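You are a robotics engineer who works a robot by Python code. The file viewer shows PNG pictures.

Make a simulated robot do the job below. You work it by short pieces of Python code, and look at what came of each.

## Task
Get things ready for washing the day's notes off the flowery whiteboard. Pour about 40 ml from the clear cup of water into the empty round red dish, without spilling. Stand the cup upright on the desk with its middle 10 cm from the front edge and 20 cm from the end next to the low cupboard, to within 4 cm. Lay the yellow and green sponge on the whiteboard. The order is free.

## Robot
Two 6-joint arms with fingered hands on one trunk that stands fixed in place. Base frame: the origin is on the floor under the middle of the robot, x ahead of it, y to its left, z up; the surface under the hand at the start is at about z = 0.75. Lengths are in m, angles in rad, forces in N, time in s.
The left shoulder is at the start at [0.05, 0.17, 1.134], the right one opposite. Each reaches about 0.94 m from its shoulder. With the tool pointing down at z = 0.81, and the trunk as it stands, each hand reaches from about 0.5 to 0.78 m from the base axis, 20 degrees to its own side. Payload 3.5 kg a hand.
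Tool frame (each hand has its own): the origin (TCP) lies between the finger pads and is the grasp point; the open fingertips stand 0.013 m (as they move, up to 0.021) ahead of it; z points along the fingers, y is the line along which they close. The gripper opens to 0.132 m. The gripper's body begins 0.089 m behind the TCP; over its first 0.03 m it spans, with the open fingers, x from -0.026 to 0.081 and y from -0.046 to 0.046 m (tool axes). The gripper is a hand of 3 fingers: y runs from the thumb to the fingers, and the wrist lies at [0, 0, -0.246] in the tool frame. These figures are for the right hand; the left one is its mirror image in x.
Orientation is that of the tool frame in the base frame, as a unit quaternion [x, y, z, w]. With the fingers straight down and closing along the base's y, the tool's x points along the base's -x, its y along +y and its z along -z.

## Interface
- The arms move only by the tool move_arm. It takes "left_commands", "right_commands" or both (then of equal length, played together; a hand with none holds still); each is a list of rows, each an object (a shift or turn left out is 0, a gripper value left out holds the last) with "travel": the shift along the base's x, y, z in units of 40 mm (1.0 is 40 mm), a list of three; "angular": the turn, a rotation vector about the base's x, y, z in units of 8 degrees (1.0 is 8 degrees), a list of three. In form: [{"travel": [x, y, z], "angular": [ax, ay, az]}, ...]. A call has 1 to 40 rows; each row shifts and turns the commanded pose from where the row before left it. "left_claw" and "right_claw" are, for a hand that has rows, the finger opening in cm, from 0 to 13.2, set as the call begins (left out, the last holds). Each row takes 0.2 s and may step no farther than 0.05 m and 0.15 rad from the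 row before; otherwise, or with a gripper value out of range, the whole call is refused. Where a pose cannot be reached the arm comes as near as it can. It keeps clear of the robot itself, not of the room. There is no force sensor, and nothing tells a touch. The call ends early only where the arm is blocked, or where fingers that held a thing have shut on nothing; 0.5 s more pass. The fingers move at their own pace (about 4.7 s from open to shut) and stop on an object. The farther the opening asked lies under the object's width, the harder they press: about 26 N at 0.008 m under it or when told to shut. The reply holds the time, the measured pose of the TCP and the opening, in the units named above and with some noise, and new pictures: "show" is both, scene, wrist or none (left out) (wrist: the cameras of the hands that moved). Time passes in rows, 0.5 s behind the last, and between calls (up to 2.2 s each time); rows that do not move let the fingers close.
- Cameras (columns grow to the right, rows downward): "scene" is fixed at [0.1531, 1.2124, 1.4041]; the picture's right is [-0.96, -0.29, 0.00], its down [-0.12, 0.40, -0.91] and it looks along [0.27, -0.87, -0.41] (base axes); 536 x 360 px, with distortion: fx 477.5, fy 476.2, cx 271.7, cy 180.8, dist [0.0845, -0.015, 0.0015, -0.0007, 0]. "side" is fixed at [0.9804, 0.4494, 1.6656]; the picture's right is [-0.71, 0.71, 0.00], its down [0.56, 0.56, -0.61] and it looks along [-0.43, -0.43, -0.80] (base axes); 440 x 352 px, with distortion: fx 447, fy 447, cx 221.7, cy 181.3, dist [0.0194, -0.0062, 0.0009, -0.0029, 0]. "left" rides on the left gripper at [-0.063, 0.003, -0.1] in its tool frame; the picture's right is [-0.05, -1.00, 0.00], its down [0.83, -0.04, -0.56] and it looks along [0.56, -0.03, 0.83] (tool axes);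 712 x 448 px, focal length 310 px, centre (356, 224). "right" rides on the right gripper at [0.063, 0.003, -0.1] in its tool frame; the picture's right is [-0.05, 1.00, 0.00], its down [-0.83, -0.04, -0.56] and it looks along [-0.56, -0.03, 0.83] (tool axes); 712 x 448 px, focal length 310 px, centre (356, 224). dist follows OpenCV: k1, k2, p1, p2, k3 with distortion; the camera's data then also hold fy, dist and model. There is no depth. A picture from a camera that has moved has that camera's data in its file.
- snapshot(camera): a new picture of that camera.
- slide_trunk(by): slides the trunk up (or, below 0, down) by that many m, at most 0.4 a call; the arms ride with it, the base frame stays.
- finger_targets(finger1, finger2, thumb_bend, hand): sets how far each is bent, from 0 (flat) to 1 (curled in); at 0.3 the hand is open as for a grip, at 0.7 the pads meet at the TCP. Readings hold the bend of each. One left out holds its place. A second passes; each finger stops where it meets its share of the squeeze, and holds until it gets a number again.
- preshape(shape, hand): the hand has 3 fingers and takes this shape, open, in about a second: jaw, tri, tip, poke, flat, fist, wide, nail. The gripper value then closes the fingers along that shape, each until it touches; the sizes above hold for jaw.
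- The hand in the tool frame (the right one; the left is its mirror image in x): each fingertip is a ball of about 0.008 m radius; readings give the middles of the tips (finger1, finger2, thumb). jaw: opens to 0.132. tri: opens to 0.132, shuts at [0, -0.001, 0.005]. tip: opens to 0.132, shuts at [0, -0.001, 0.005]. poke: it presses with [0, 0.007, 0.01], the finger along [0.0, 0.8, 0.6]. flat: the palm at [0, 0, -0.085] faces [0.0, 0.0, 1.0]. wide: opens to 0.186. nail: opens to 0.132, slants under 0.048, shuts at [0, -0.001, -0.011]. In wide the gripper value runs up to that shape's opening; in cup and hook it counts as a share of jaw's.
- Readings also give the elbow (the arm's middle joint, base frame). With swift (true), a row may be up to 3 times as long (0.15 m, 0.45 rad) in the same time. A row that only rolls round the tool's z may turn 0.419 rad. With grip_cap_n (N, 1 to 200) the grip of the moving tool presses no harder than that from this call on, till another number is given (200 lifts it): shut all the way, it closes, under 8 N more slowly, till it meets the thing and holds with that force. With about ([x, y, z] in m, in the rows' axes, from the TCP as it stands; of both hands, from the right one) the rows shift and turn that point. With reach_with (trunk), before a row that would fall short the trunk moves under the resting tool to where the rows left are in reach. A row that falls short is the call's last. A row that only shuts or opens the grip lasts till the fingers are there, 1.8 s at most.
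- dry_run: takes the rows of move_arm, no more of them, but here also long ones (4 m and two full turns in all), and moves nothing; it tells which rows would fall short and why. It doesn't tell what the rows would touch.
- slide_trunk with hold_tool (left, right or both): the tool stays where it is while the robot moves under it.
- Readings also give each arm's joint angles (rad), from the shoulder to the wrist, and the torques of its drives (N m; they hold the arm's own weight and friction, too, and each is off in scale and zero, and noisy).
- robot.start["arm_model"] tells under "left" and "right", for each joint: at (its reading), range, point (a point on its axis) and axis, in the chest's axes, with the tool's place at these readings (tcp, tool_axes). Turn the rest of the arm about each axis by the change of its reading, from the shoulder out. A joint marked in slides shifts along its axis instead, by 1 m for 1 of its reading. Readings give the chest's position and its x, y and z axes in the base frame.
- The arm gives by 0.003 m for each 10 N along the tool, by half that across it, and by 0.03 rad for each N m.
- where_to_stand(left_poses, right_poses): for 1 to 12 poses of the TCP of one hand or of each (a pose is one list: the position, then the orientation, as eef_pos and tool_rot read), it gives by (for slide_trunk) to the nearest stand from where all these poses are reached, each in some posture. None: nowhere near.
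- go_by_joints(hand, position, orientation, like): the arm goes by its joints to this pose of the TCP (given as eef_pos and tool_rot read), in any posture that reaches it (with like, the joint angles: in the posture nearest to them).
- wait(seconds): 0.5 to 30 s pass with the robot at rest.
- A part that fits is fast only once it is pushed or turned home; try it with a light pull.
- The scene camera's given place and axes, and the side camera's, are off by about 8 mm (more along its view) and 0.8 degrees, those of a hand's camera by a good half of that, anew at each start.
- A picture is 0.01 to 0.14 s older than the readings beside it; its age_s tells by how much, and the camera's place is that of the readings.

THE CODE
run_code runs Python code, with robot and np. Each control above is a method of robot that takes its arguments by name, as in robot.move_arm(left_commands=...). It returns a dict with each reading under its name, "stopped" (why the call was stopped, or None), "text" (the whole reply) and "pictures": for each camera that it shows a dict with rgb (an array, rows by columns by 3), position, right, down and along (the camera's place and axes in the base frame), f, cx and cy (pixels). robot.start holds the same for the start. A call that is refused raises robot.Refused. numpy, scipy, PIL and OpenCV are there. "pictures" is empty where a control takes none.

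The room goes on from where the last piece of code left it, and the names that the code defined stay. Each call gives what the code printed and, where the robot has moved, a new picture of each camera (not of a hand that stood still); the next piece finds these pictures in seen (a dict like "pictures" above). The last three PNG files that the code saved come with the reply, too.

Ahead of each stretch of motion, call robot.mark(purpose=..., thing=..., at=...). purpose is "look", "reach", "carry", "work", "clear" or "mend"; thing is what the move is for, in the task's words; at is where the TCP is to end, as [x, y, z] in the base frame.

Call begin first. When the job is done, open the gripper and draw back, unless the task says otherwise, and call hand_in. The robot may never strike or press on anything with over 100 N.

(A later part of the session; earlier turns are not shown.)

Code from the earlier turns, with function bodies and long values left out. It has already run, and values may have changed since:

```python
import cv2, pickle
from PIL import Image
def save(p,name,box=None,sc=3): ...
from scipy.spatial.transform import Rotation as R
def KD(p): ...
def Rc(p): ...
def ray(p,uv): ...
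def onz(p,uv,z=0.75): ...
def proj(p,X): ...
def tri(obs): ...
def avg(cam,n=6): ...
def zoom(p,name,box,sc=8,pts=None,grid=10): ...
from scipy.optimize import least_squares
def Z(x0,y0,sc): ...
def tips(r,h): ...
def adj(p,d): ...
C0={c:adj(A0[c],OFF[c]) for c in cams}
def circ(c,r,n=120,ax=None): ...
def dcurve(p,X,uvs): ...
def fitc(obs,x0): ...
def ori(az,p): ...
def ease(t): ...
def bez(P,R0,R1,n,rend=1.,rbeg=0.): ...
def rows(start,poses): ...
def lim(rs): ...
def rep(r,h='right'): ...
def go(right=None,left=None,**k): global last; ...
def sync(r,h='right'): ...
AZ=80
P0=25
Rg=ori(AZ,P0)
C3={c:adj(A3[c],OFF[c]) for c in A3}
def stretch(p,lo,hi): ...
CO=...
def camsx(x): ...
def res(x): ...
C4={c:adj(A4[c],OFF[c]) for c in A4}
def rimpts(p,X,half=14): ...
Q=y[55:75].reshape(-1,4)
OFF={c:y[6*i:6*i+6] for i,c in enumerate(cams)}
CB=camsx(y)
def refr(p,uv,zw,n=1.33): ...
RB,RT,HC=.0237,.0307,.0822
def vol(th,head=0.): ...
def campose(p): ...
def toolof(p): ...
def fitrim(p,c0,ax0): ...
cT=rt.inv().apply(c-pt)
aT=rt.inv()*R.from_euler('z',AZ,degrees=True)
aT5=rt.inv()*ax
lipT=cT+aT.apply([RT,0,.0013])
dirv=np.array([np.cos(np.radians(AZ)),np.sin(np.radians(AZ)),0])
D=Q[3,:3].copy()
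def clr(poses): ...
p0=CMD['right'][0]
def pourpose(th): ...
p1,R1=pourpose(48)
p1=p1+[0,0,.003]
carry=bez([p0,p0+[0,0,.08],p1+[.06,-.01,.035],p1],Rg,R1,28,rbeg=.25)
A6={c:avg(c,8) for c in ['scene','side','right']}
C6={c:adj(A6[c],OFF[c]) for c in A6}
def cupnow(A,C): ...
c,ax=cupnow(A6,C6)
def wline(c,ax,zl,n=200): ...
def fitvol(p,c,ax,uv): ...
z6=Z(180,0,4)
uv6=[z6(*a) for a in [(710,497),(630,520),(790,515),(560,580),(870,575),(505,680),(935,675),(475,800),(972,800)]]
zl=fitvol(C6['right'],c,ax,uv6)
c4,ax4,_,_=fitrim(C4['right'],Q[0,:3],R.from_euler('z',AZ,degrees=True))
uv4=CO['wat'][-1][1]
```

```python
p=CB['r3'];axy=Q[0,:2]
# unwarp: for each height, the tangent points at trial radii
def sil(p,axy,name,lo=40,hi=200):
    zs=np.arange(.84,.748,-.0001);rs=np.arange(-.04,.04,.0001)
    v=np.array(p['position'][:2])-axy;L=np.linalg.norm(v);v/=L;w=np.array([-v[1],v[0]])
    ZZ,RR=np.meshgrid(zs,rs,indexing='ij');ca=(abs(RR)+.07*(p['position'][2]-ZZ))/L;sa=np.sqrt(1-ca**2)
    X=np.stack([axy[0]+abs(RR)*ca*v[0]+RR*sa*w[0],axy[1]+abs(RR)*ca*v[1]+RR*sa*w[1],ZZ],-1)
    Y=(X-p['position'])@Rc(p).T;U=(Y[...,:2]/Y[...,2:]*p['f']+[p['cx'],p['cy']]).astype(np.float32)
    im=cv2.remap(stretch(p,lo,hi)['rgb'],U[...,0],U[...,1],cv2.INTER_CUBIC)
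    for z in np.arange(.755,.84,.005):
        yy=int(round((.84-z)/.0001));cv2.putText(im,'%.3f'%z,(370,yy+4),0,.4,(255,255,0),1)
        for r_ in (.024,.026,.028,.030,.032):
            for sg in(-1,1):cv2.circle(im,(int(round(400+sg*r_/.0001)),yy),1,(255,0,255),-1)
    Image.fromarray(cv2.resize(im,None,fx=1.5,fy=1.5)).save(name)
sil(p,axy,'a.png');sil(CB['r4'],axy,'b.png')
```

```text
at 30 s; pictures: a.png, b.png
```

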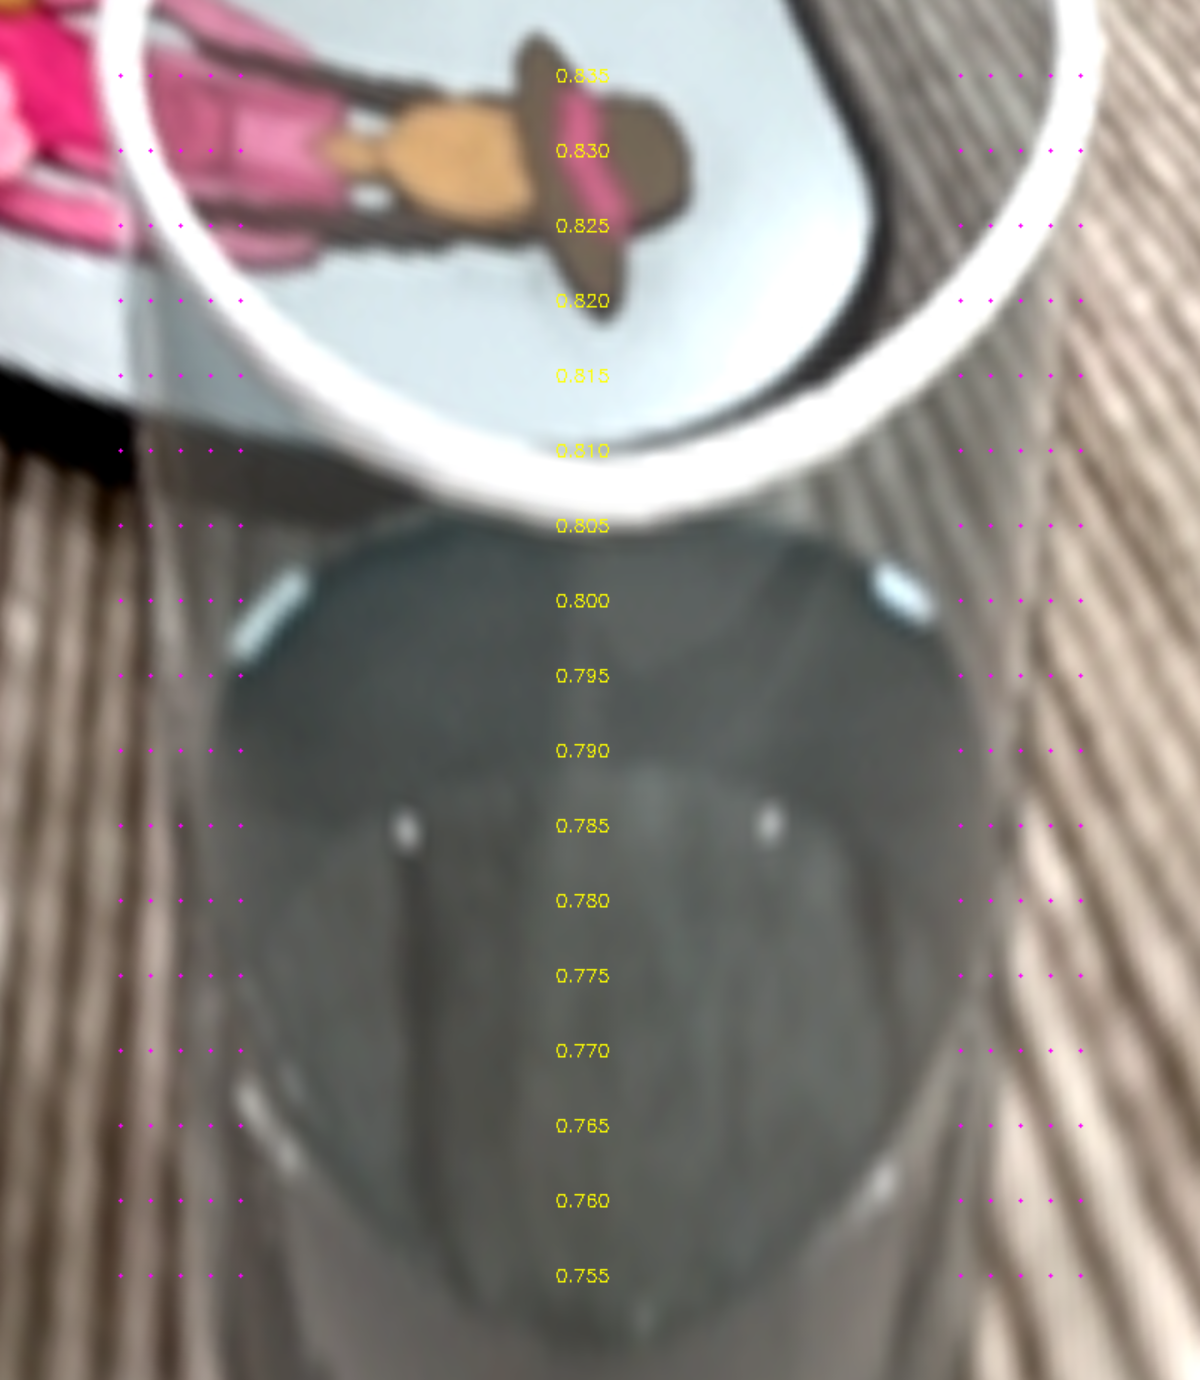

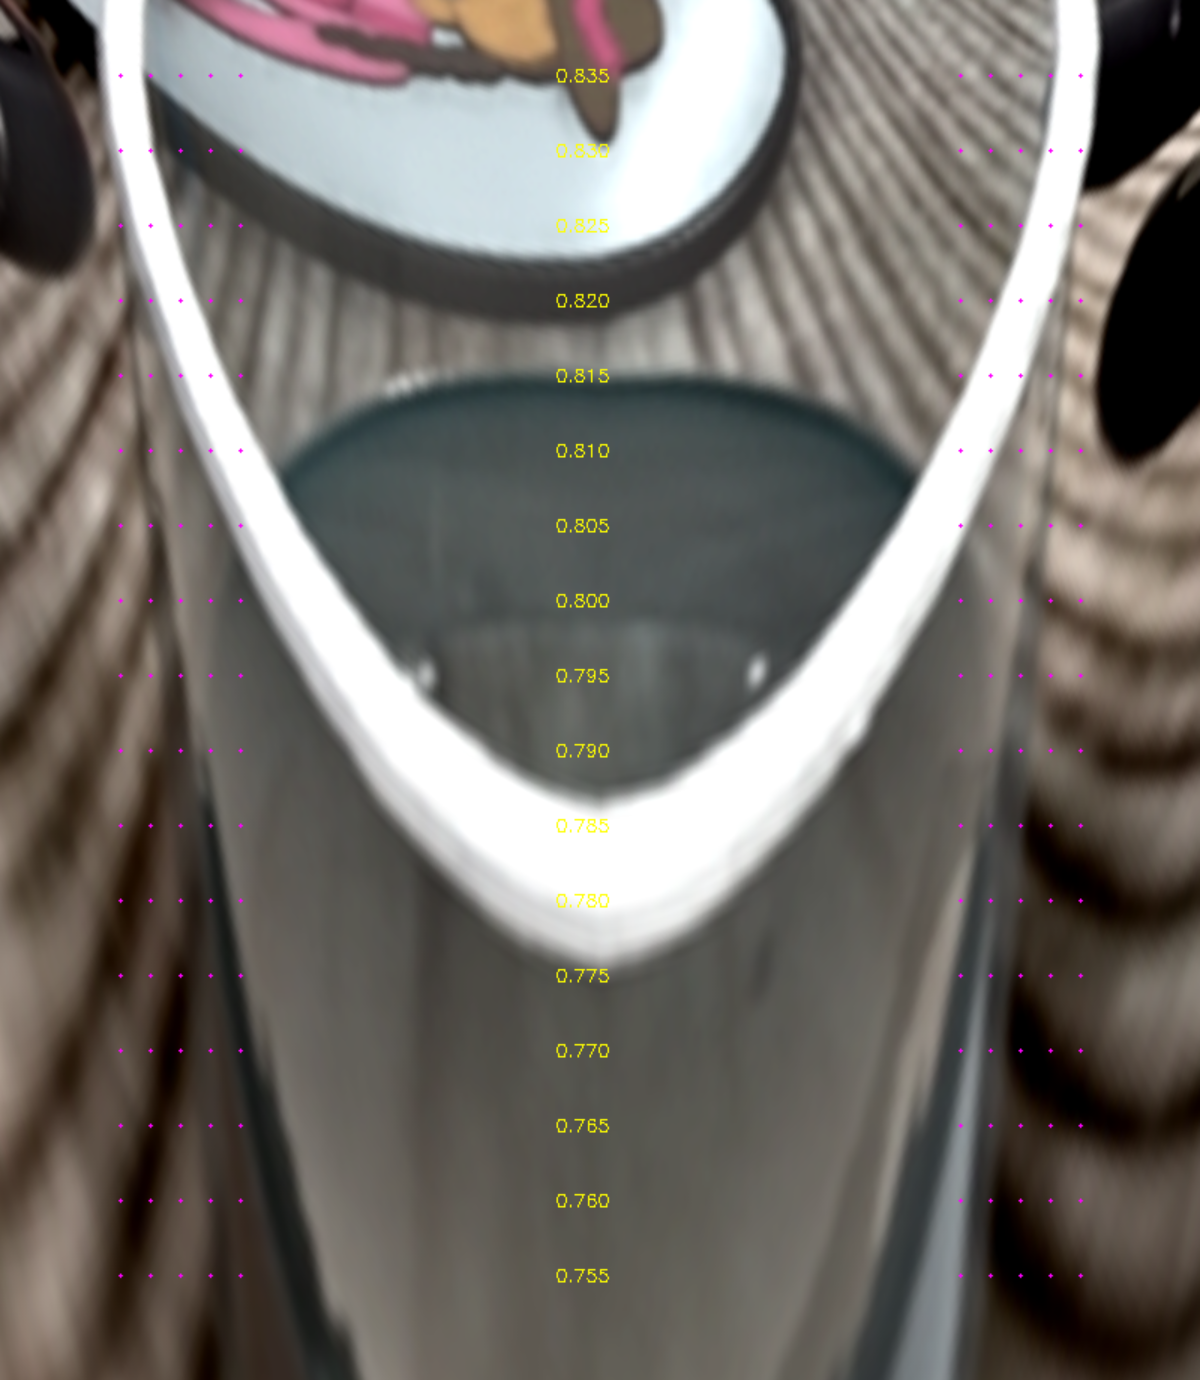

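```python
corr=np.array([.0005,.0015,0])
def pourpose2(th):
    p,Rr=pourpose(th);return p+corr,Rr
ths=[48.5,49.7,51.4,53.3,55.2,57,58.7,60.2,61.5,62.6,63.6,64.5,65.3,66.1,66.9,67.7,68.5,69.3,70.1,70.9,71.7,72.5,73.2,73.9,74.5,75]
pp=[]
for i,t in enumerate(ths):
    p,Rr=pourpose(t);k=min(1,(i+1)/8);pp.append((p+corr*k+np.array([0,0,.003])*(1-k),Rr))
robot.mark(purpose='work',thing='pour water from the clear cup into the round red dish',at=pp[-1][0].tolist())
r=go(pp,show='wrist')
W7=r['pictures']['right']
A7={c:avg(c,6) for c in ['scene','side','right']};C7={c:adj(A7[c],OFF[c]) for c in A7}
c,ax=cupnow(A7,C7)
zoom(W7,'a.png',(180,0,540,330),3,grid=20)
zoom(C7['right'],'b.png',(180,0,540,330),4,grid=20)
zoom(C7['side'],'c.png',(195,140,275,230),11)
```

```text
stopped None t 35.6 pos [0.499, -0.0043, 0.8407] cmd [ 0.5013 -0.004   0.8403] rot err deg [-0.02  0.01 -0.18] w 0.0532
 tips [[0.0115, 0.0347, 0.0048], [-0.0126, 0.0339, 0.0053], [-0.0001, -0.0361, 0.0038]] q [-0.426, 1.473, 0.0, 0.084, -0.143, -1.571, 0.611] tau [0.42, 13.95, 0.94, -1.75, -0.33, -0.08, -0.33] chest [0.0006, 0.0005, 1.134]
rim [0.5072 0.0352 0.8495] tilt 74.03 rigid tilt 74.5 slip [-0.0009  0.0002 -0.0006] [ 0.84 -0.58 -0.  ] 23 0.36 lip-dish [-0.0018 -0.0104  0.0226]
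at 42 s; pictures: scene, right, side, a.png, b.png, c.png
```

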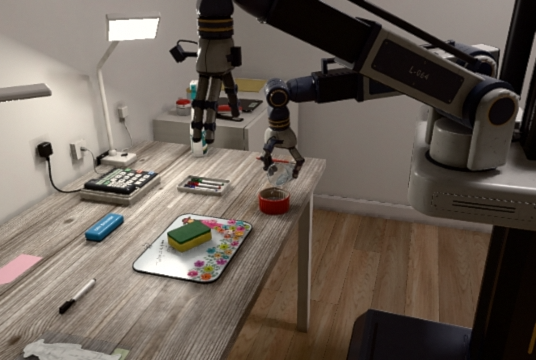

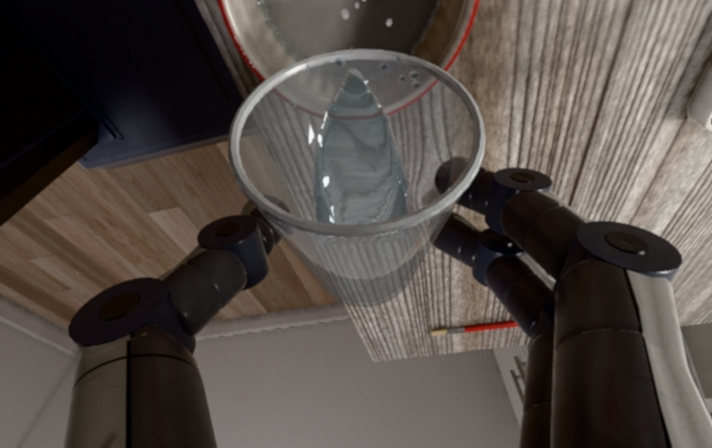

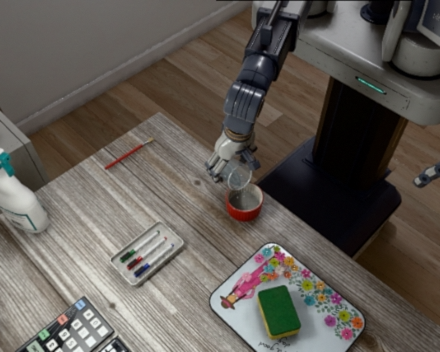

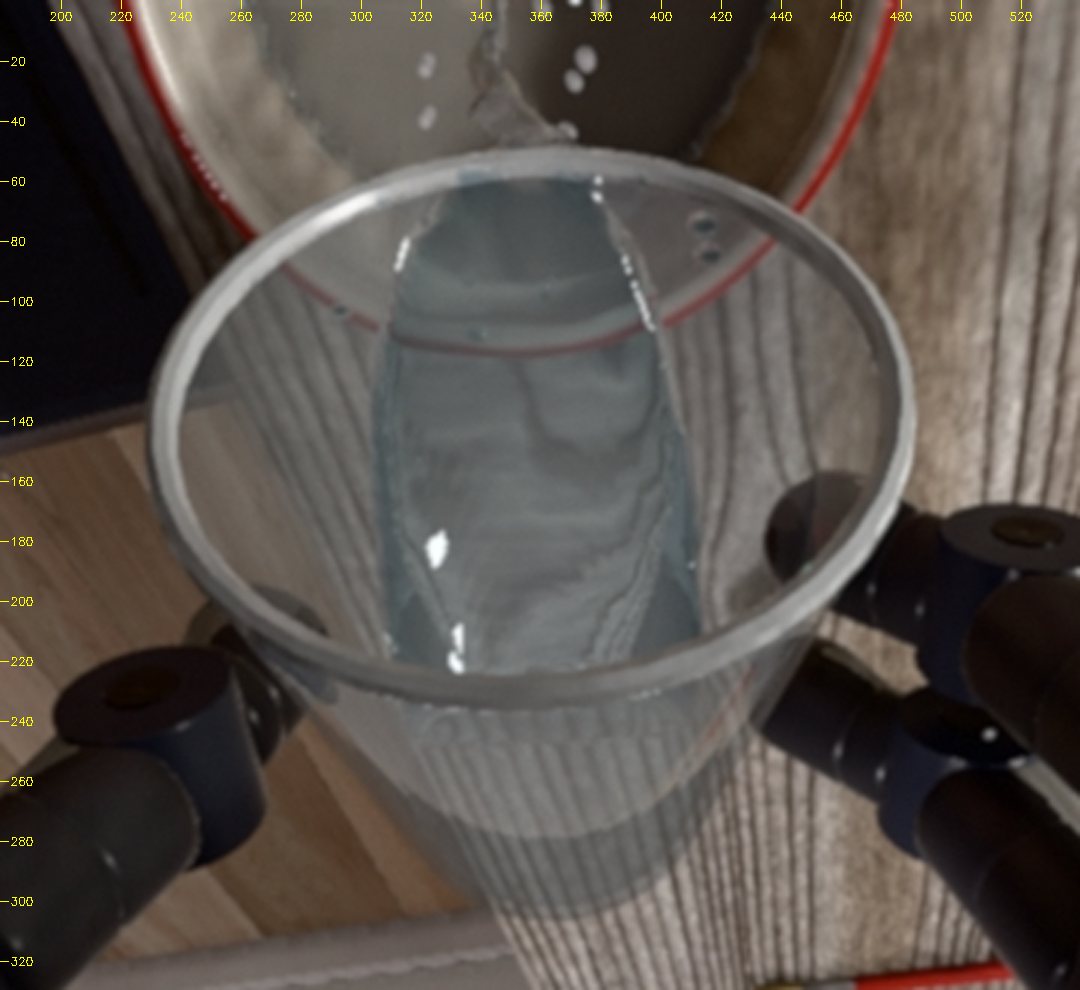

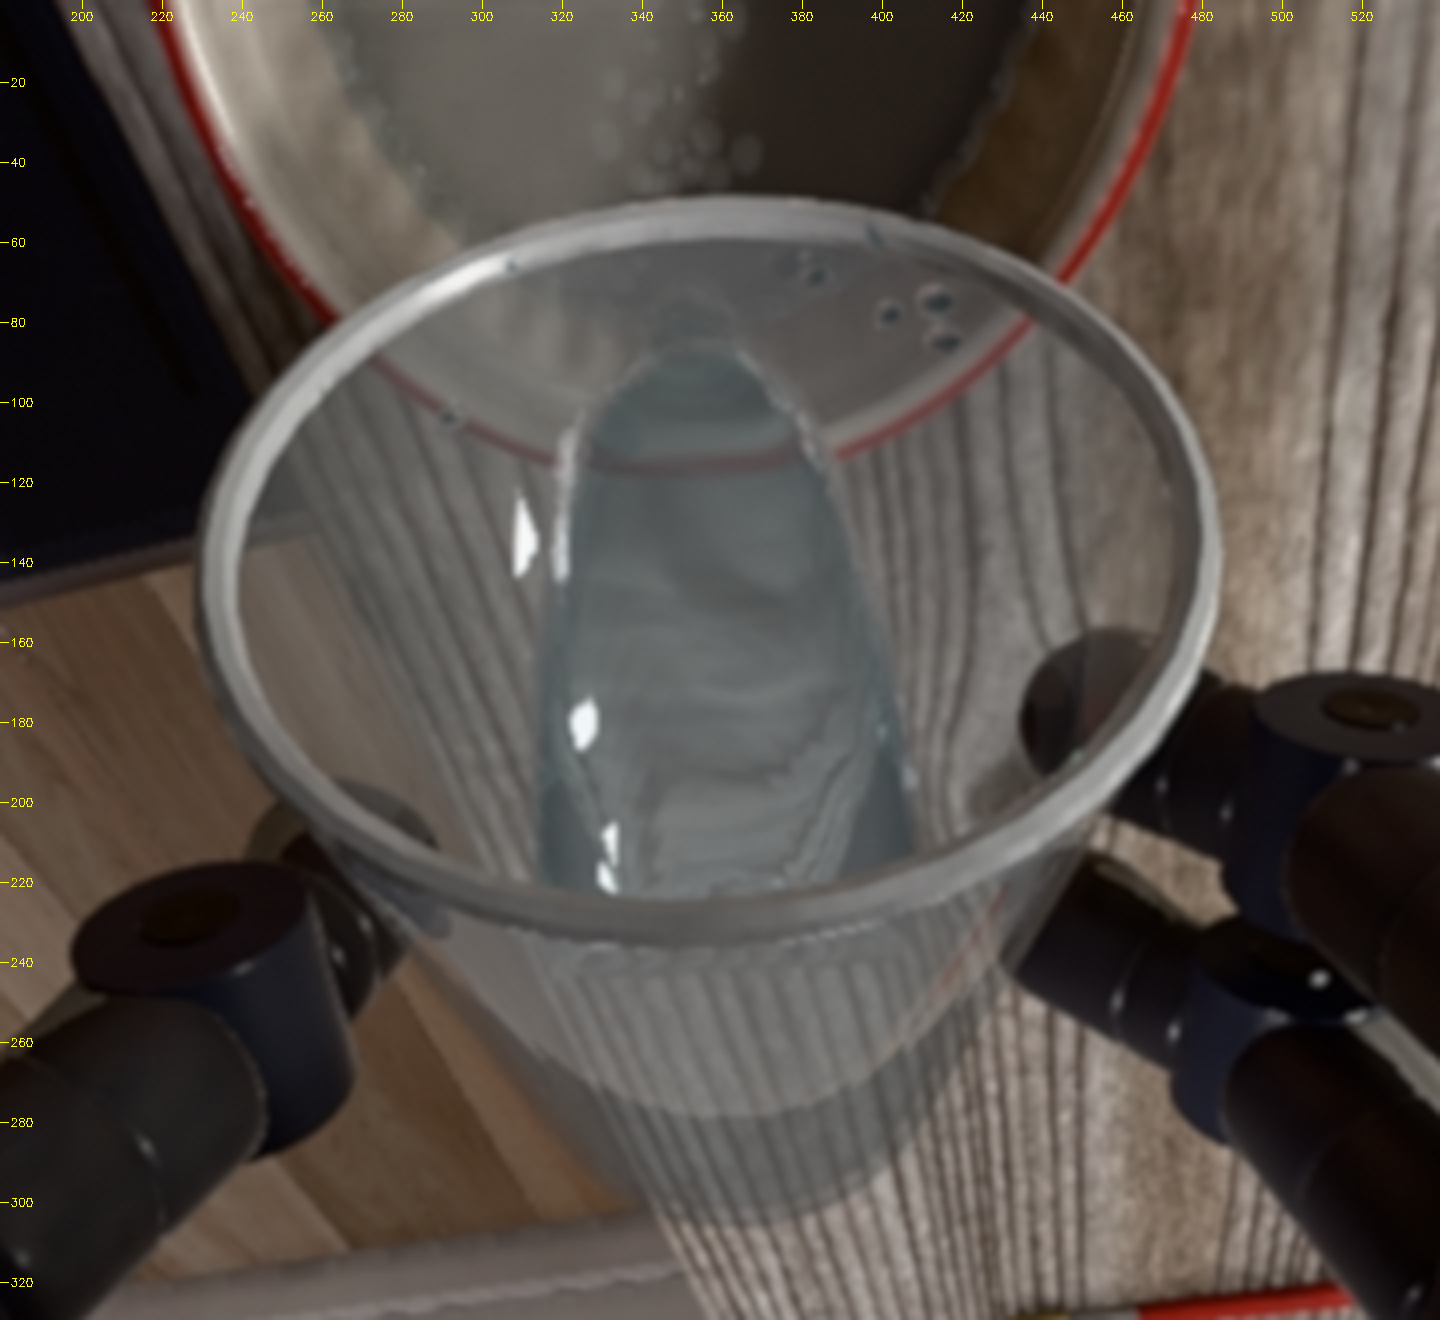

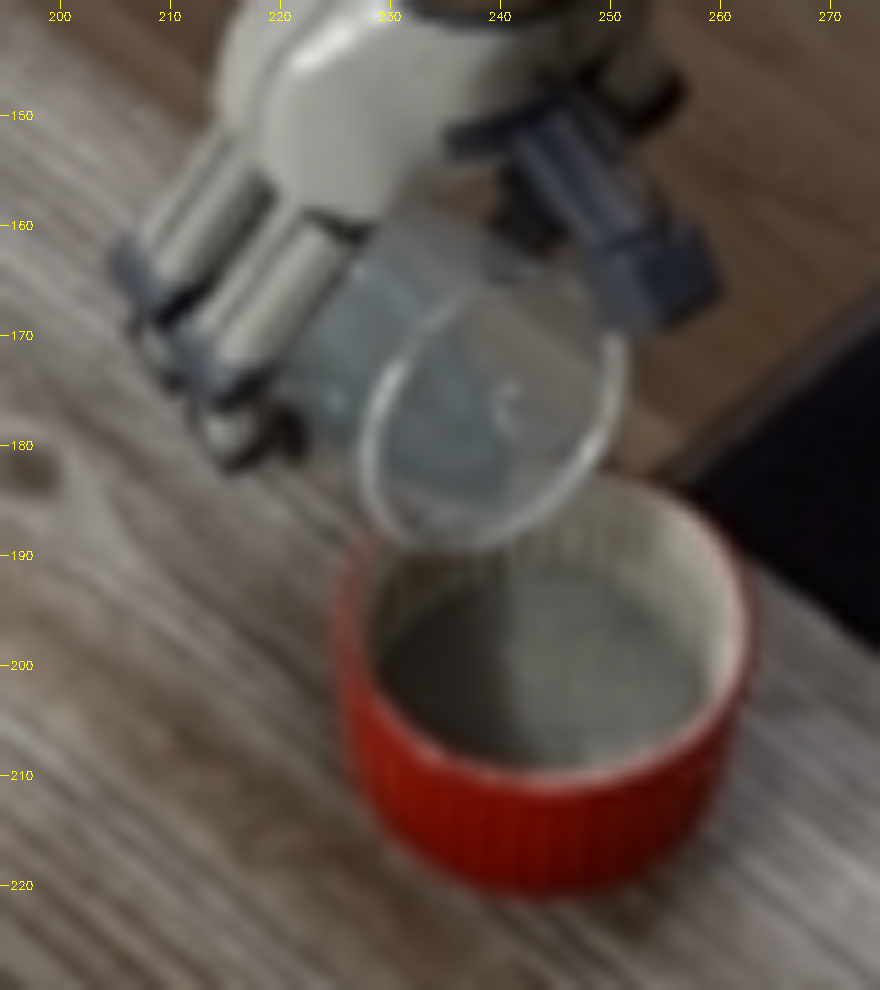

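```python
A8={'right':seen['right'],'side':seen['side']};C8={c:adj(A8[c],OFF[c]) for c in A8}
pt6,rt6=toolof(A6['right']);
rim7=[z6(*a) for a in [(216,580),(265,430),(430,290),(600,232),(750,217),(900,238),(1060,315),(1165,430),(1200,560),(1150,715),(1010,843),(850,903),(690,922),(520,902),(370,835),(255,715)]]
f=lambda x:dcurve(C7['right'],circ(c+x[:3],.0319,200,ax*R.from_rotvec([x[3],x[4],0])),np.array(rim7))
so=least_squares(f,np.zeros(5),x_scale=[.001]*3+[.02]*2);c7,ax7=c+so.x[:3],ax*R.from_rotvec([so.x[3],so.x[4],0]);print(c7,np.degrees(np.arccos(ax7.apply([0,0,1])[2])),so.fun.round(1))
zl=fitvol(C7['right'],c7,ax7,[z6(*a) for a in [(695,330),(590,410),(800,410),(558,560),(858,560),(538,700),(893,700),(535,830),(915,830)]])
lv=np.vstack([circ([D[0],D[1],Q[4,2]+h],.0379+h*.03,90) for h in(0,.005,.010)])
zoom(stretch(C7['right'],20,170),'a.png',(220,0,480,130),6,pts=proj(C7['right'],np.vstack([lv,circ(D,Q[3,3])])),grid=20)
zoom(stretch(C8['right'],20,170),'b.png',(220,0,490,320),4,pts=proj(C7['right'],wline(c7,ax7,zl)),grid=20)
zoom(stretch(C7['side'],20,170),'c.png',(220,175,270,225),22,pts=proj(C7['side'],np.vstack([lv,circ(D,Q[3,3])])))
```

```text
[0.5068716  0.03504833 0.84906663] 74.01883007002566 [ 0.4  0.2 -0.4 -0.5  0.3  0.7 -0.1 -0.4 -0.1  0.1  0.5 -0.3 -0.3  0.3
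  0.  -0.4]
head -0.0018 vol 14.6 res [-1.   2.7 -0.9 -0.7 -1.2  0.3  0.7  1.1  3.6]
at 42 s; pictures: a.png, b.png, c.png
```

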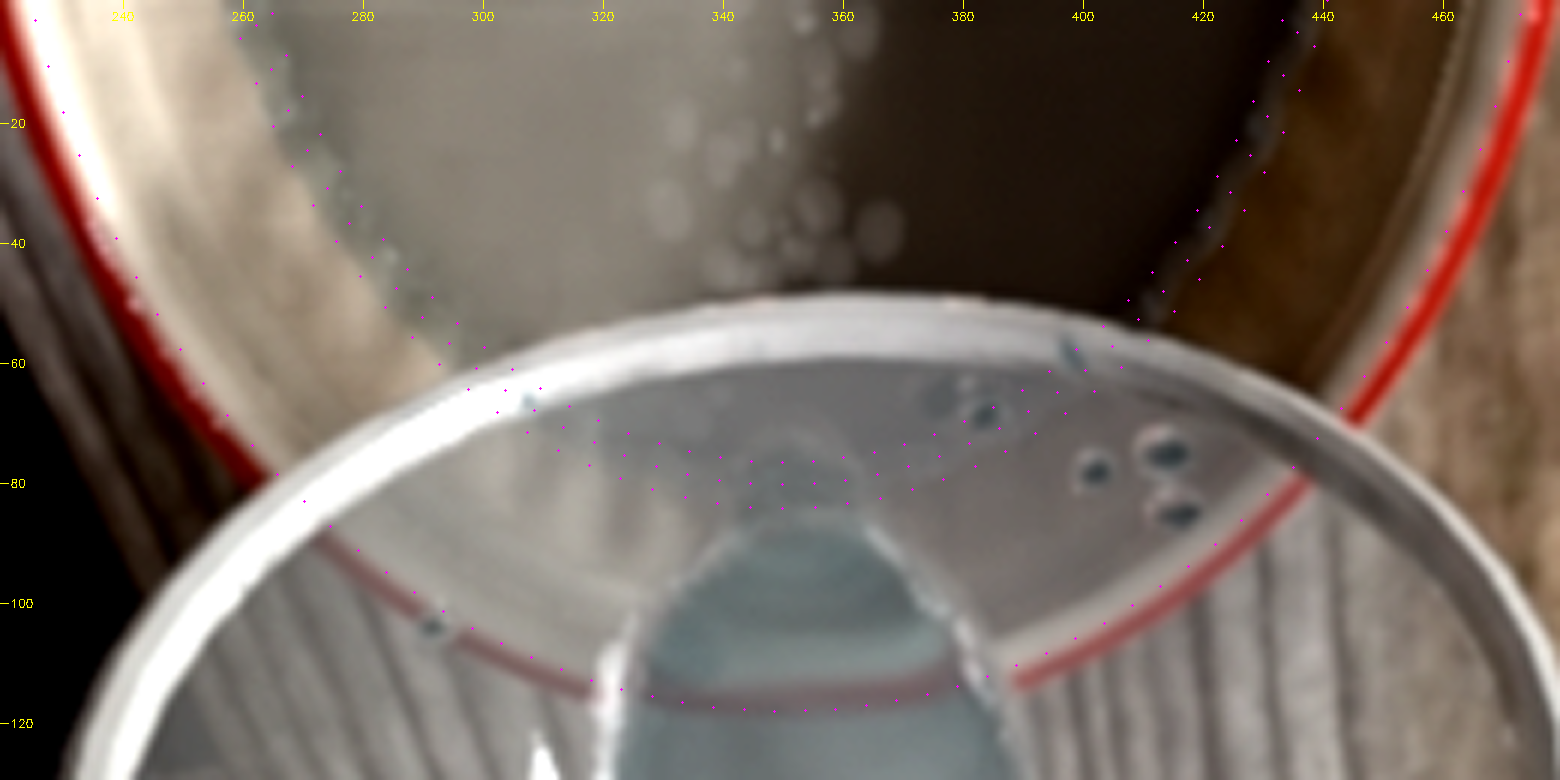

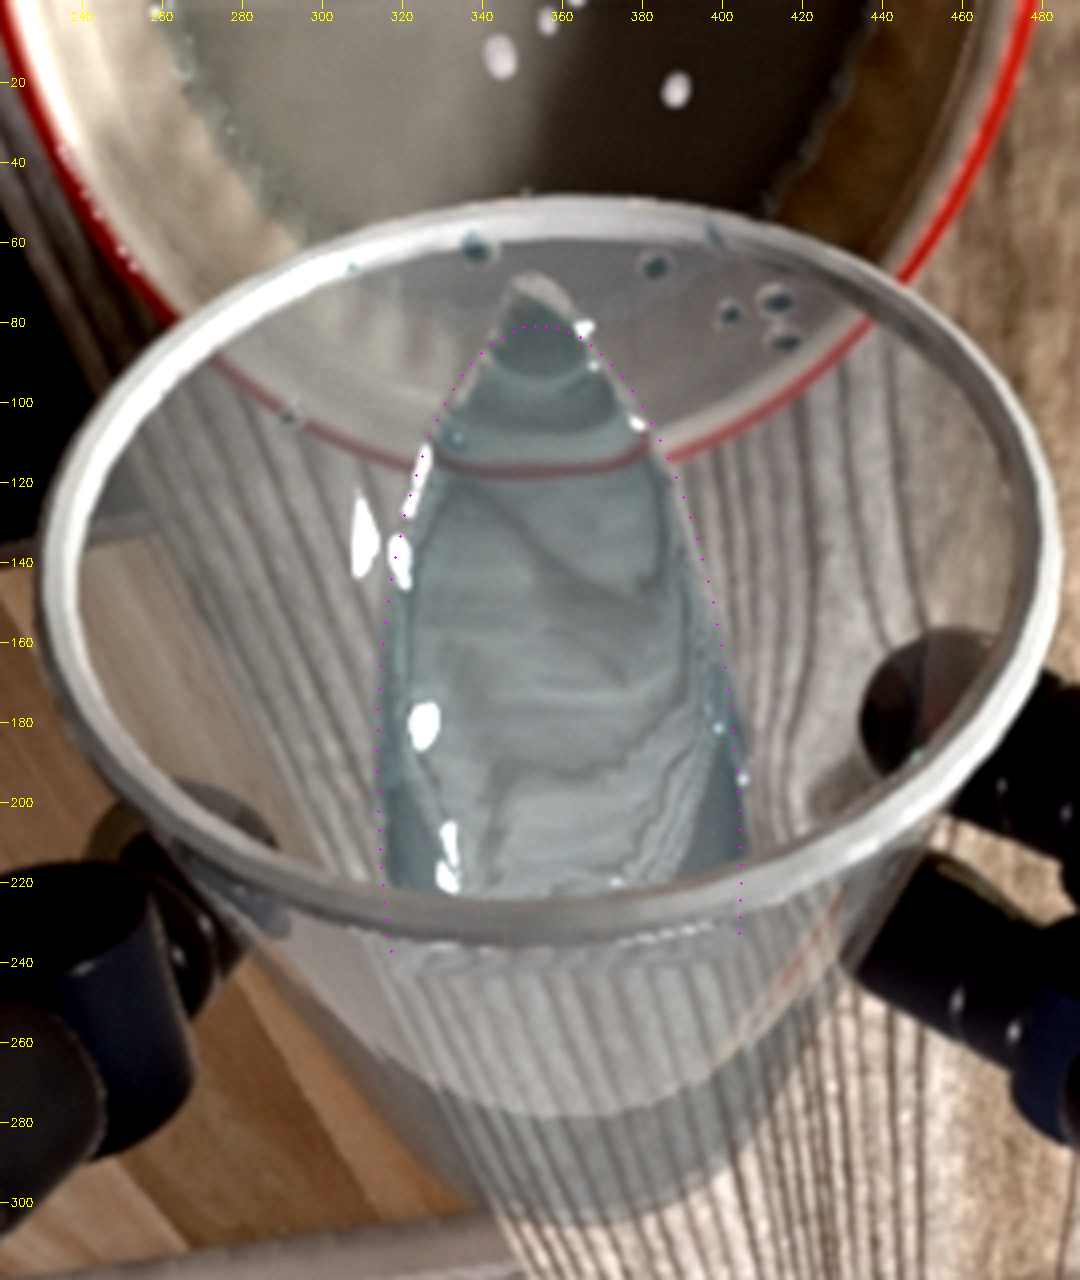

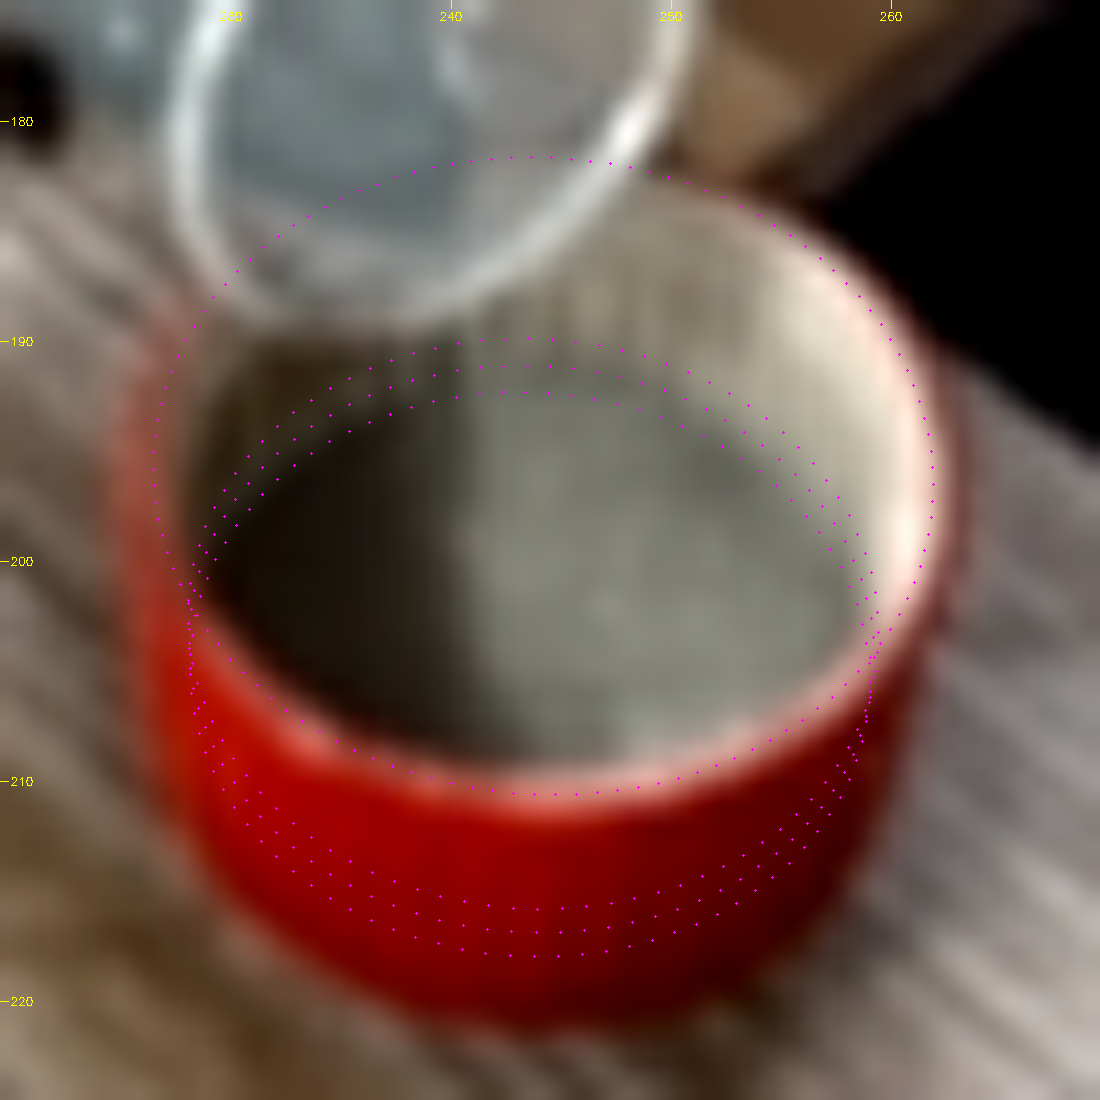

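```python
zoom(stretch(C6['right'],30,200),'a.png',(240,0,470,150),6,grid=20)
zoom(stretch(C3['right'],70,210),'b.png',(0,190,120,370),7,grid=20)
zoom(stretch(C0['left'],30,230),'c.png',(465,112,560,198),12,grid=10)
```

```text
at 42 s; pictures: a.png, b.png, c.png
```

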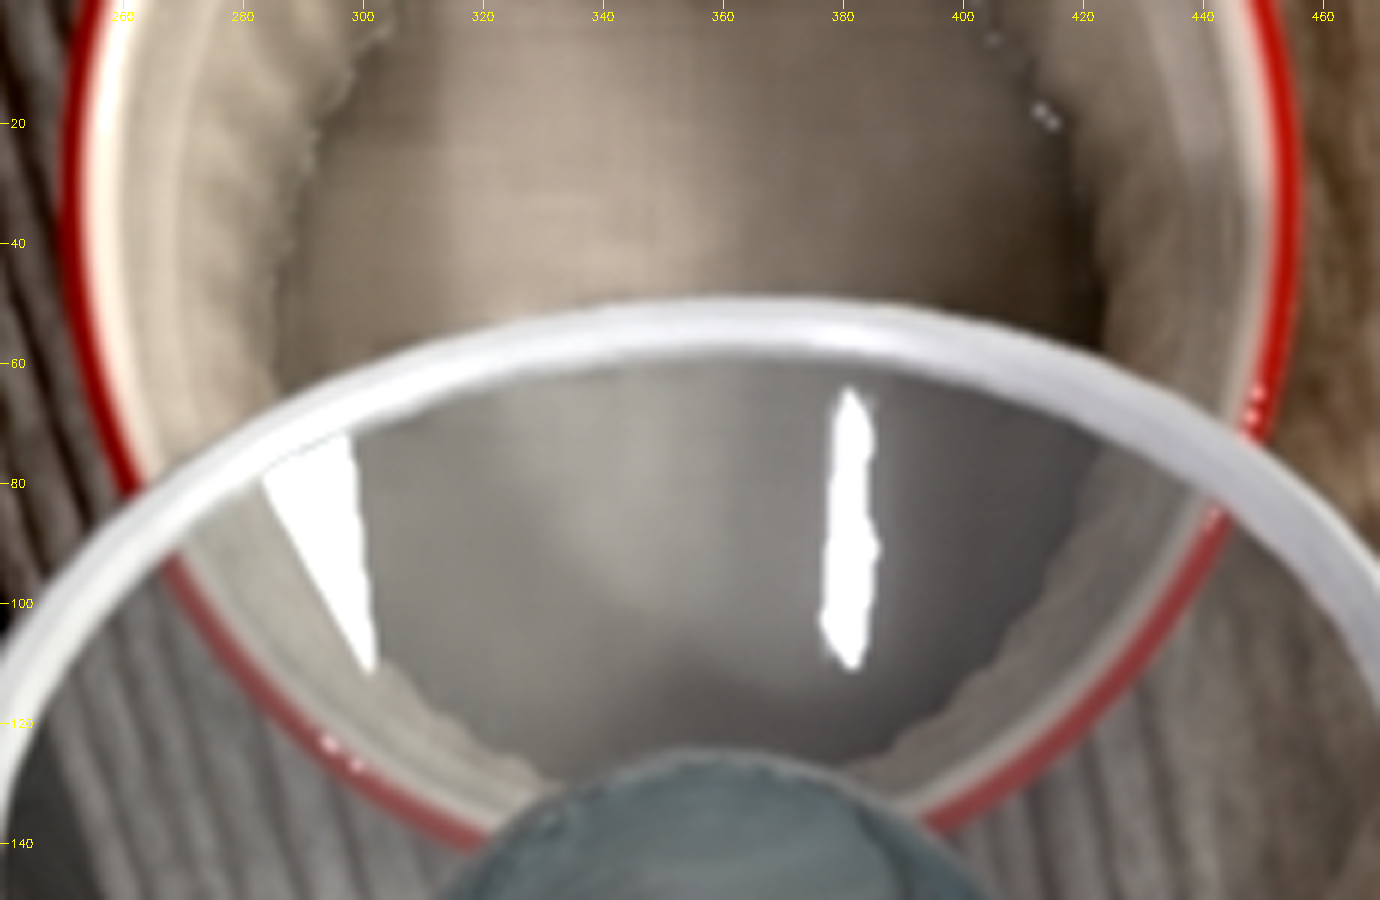

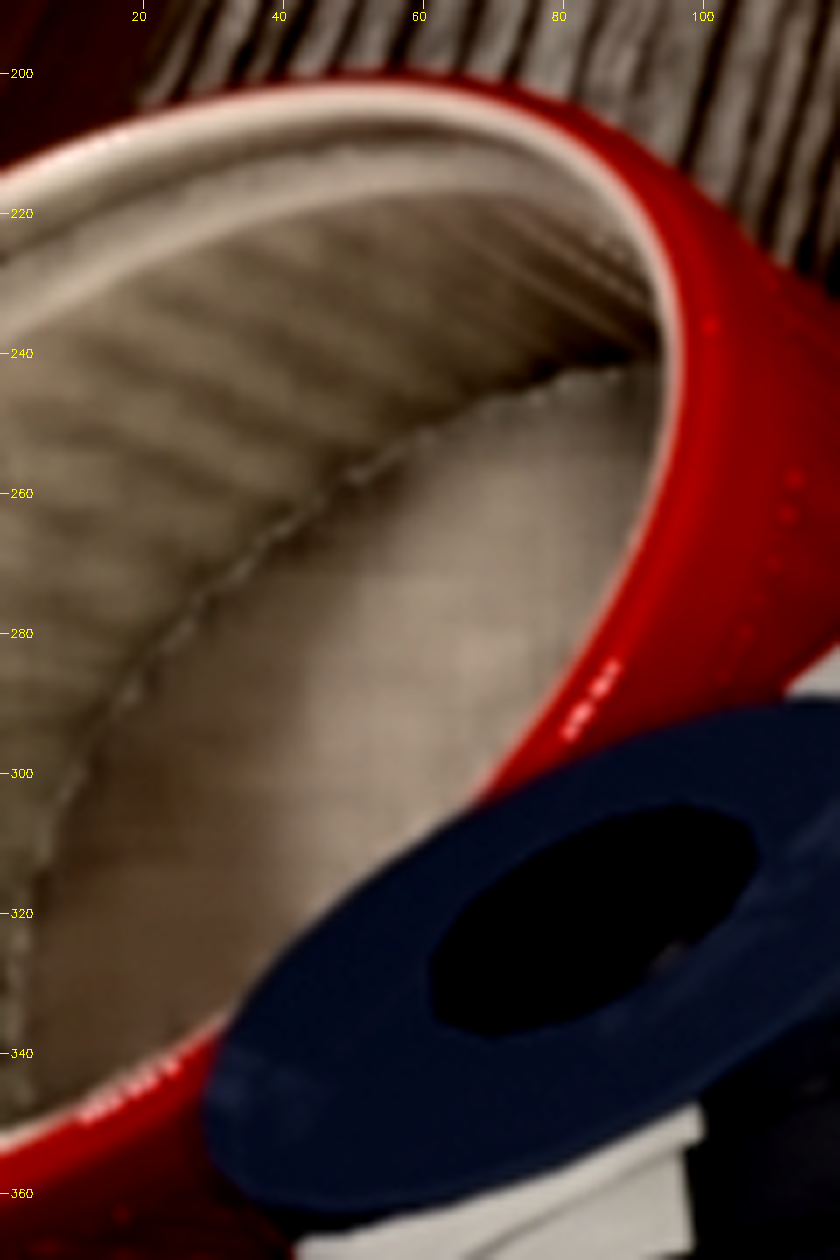

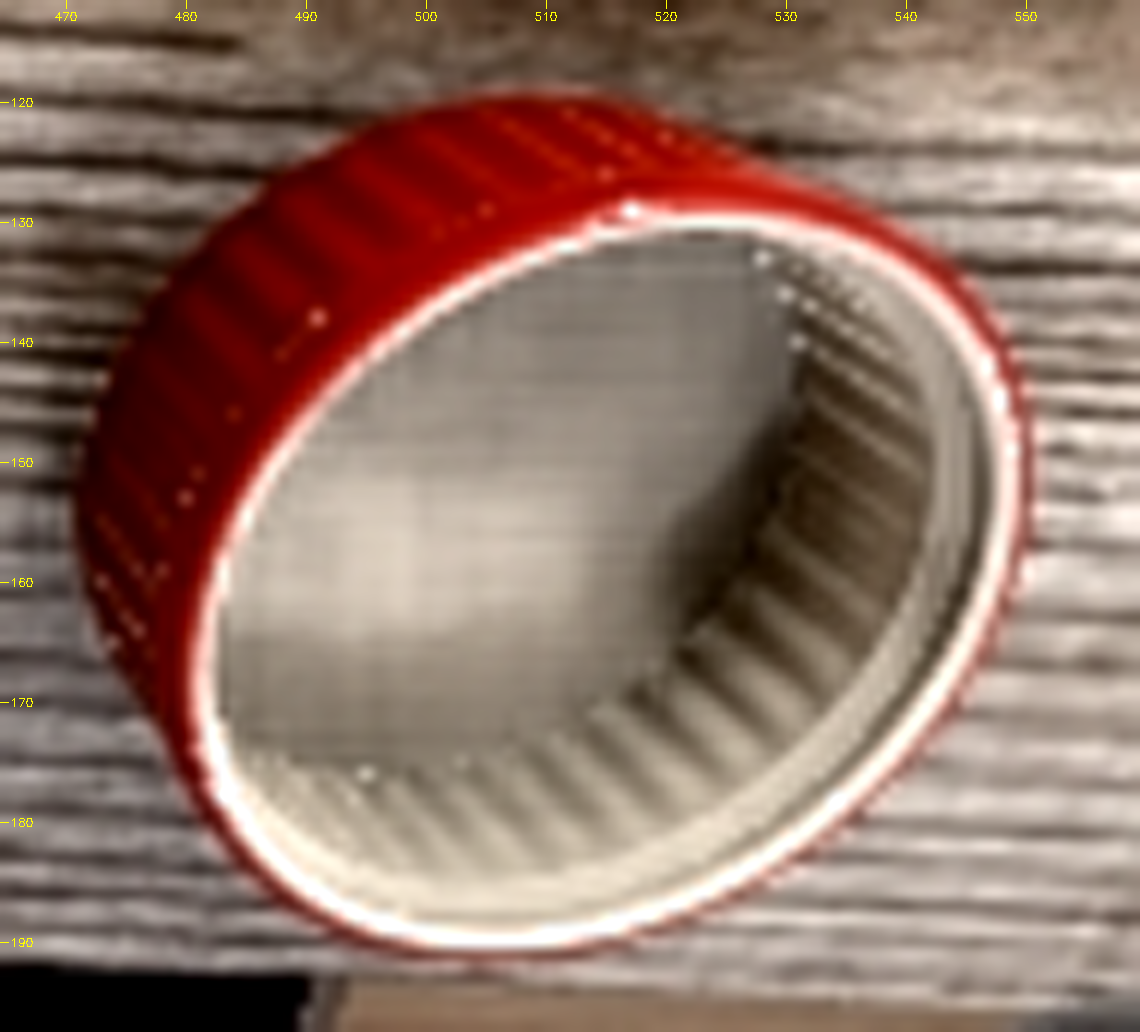

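```python
g6=Z(240,0,6);g3=Z(0,190,7);gl=Z(465,112,12);g7=Z(220,0,6)
DO={'rim':[('r6',[g6(*a) for a in [(98,5),(82,170),(92,320),(140,485),(182,555),(290,710),(480,828),(930,816),(1100,670),(1215,505),(1258,370),(1277,190),(1247,5)]]),('r3',CO['dish'][3][1]),('left',[gl(*a) for a in [(192,680),(270,440),(480,265),(720,210),(920,280),(1018,470),(950,690),(740,880),(490,950),(280,872)]]),
 ('r7',[g7(*a) for a in [(20,10),(70,155),(148,300),(262,465),(325,532),(450,635),(585,682),(1020,673),(1170,592),(1295,468),(1345,405),(1460,200),(1533,10)]])],
'floor':[('r6',[g6(*a) for a in [(385,25),(312,145),(274,290),(278,385),(420,705),(530,770),(880,755),(985,660),(1070,520),(1104,320),(1082,190),(1020,70)]]),('r3',[g3(*a) for a in [(640,366),(500,398),(355,473),(230,575),(125,698),(45,850),(15,1000)]]),('left',[gl(*a) for a in [(800,380),(770,530),(680,660),(540,745),(380,775)]])],
'ledge':[('r6',[g6(*a) for a in [(232,20),(188,150),(176,280),(195,420)]]),('r3',[g3(*a) for a in [(5,335),(150,252),(300,204),(460,195)]]),('left',[gl(*a) for a in [(932,450),(905,590),(810,735),(650,845),(480,882),(330,855)]])],
'water':[('r7',[g7(*a) for a in [(235,10),(258,75),(280,145),(325,222),(378,295),(440,360),(620,475),(960,460),(1165,308),(1218,235),(1268,150),(1318,30)]])]}
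VV={'r6':C6['right'],'r3':CB['r3'],'left':CB['left'],'r7':C7['right']};vk=list(VV)
def f(x):
    out=list(x[8:]/.0007);C={}
    for i,v in enumerate(vk):
        C[v]=dict(VV[v]);C[v]['position']=VV[v]['position']+x[8+3*i:11+3*i]
    rw=x[3]+(x[5]-x[3])*(x[6]-x[2])/(x[4]-x[2])
    for n,(z,r_) in dict(rim=x[0:2],floor=x[2:4],ledge=x[4:6],water=(x[6],rw)).items():
        for v,u in DO[n]:out+=list(np.array(dcurve(C[v],circ([D[0],D[1],z],r_,200),np.array(u)))/.6)
    return np.array(out+[x[7]])
so=least_squares(f,np.r_[.798,.0425,.759,.038,.787,.04,.767,0,np.zeros(12)],x_scale=.001);xx=so.x;print(xx.round(4),so.cost,len(so.fun));print(so.fun[-13:].round(1))
print('depth',xx[6]-xx[2],'ml',np.pi*(xx[3]+.0003)**2*(xx[6]-xx[2])*1e6)
A9={c_:avg(c_,4) for c_ in ['right','side']};C9={c_:adj(A9[c_],OFF[c_]) for c_ in A9}
zoom(stretch(C9['right'],20,170),'a.png',(220,0,490,320),4,pts=proj(C7['right'],np.vstack([wline(c7,ax7,zl),circ([D[0],D[1],xx[6]],xx[3]+(xx[5]-xx[3])*(xx[6]-xx[2])/(xx[4]-xx[2]))])),grid=20)
zoom(stretch(C9['side'],20,170),'b.png',(220,175,270,225),22)
zoom(stretch(C6['side'],20,170),'c.png',(220,175,270,225),22)
```

```text
[ 7.980e-01  4.270e-02  7.591e-01  3.820e-02  7.890e-01  3.840e-02
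  7.681e-01  0.000e+00  3.000e-04  2.000e-04 -1.000e-04  6.000e-04
 -1.000e-04  5.000e-04  0.000e+00  2.000e-04 -6.000e-04  1.000e-04
 -1.000e-04  2.000e-04] 51.586947817818086 109
[-0.3 -0.7  1.3  0.5  0.4  0.1  0.6 -1.5 -0.7 -0.8  0.   1.4  0. ]
depth 0.009009298218287998 ml 41.86105375818203
at 48 s; pictures: a.png, b.png, c.png
```

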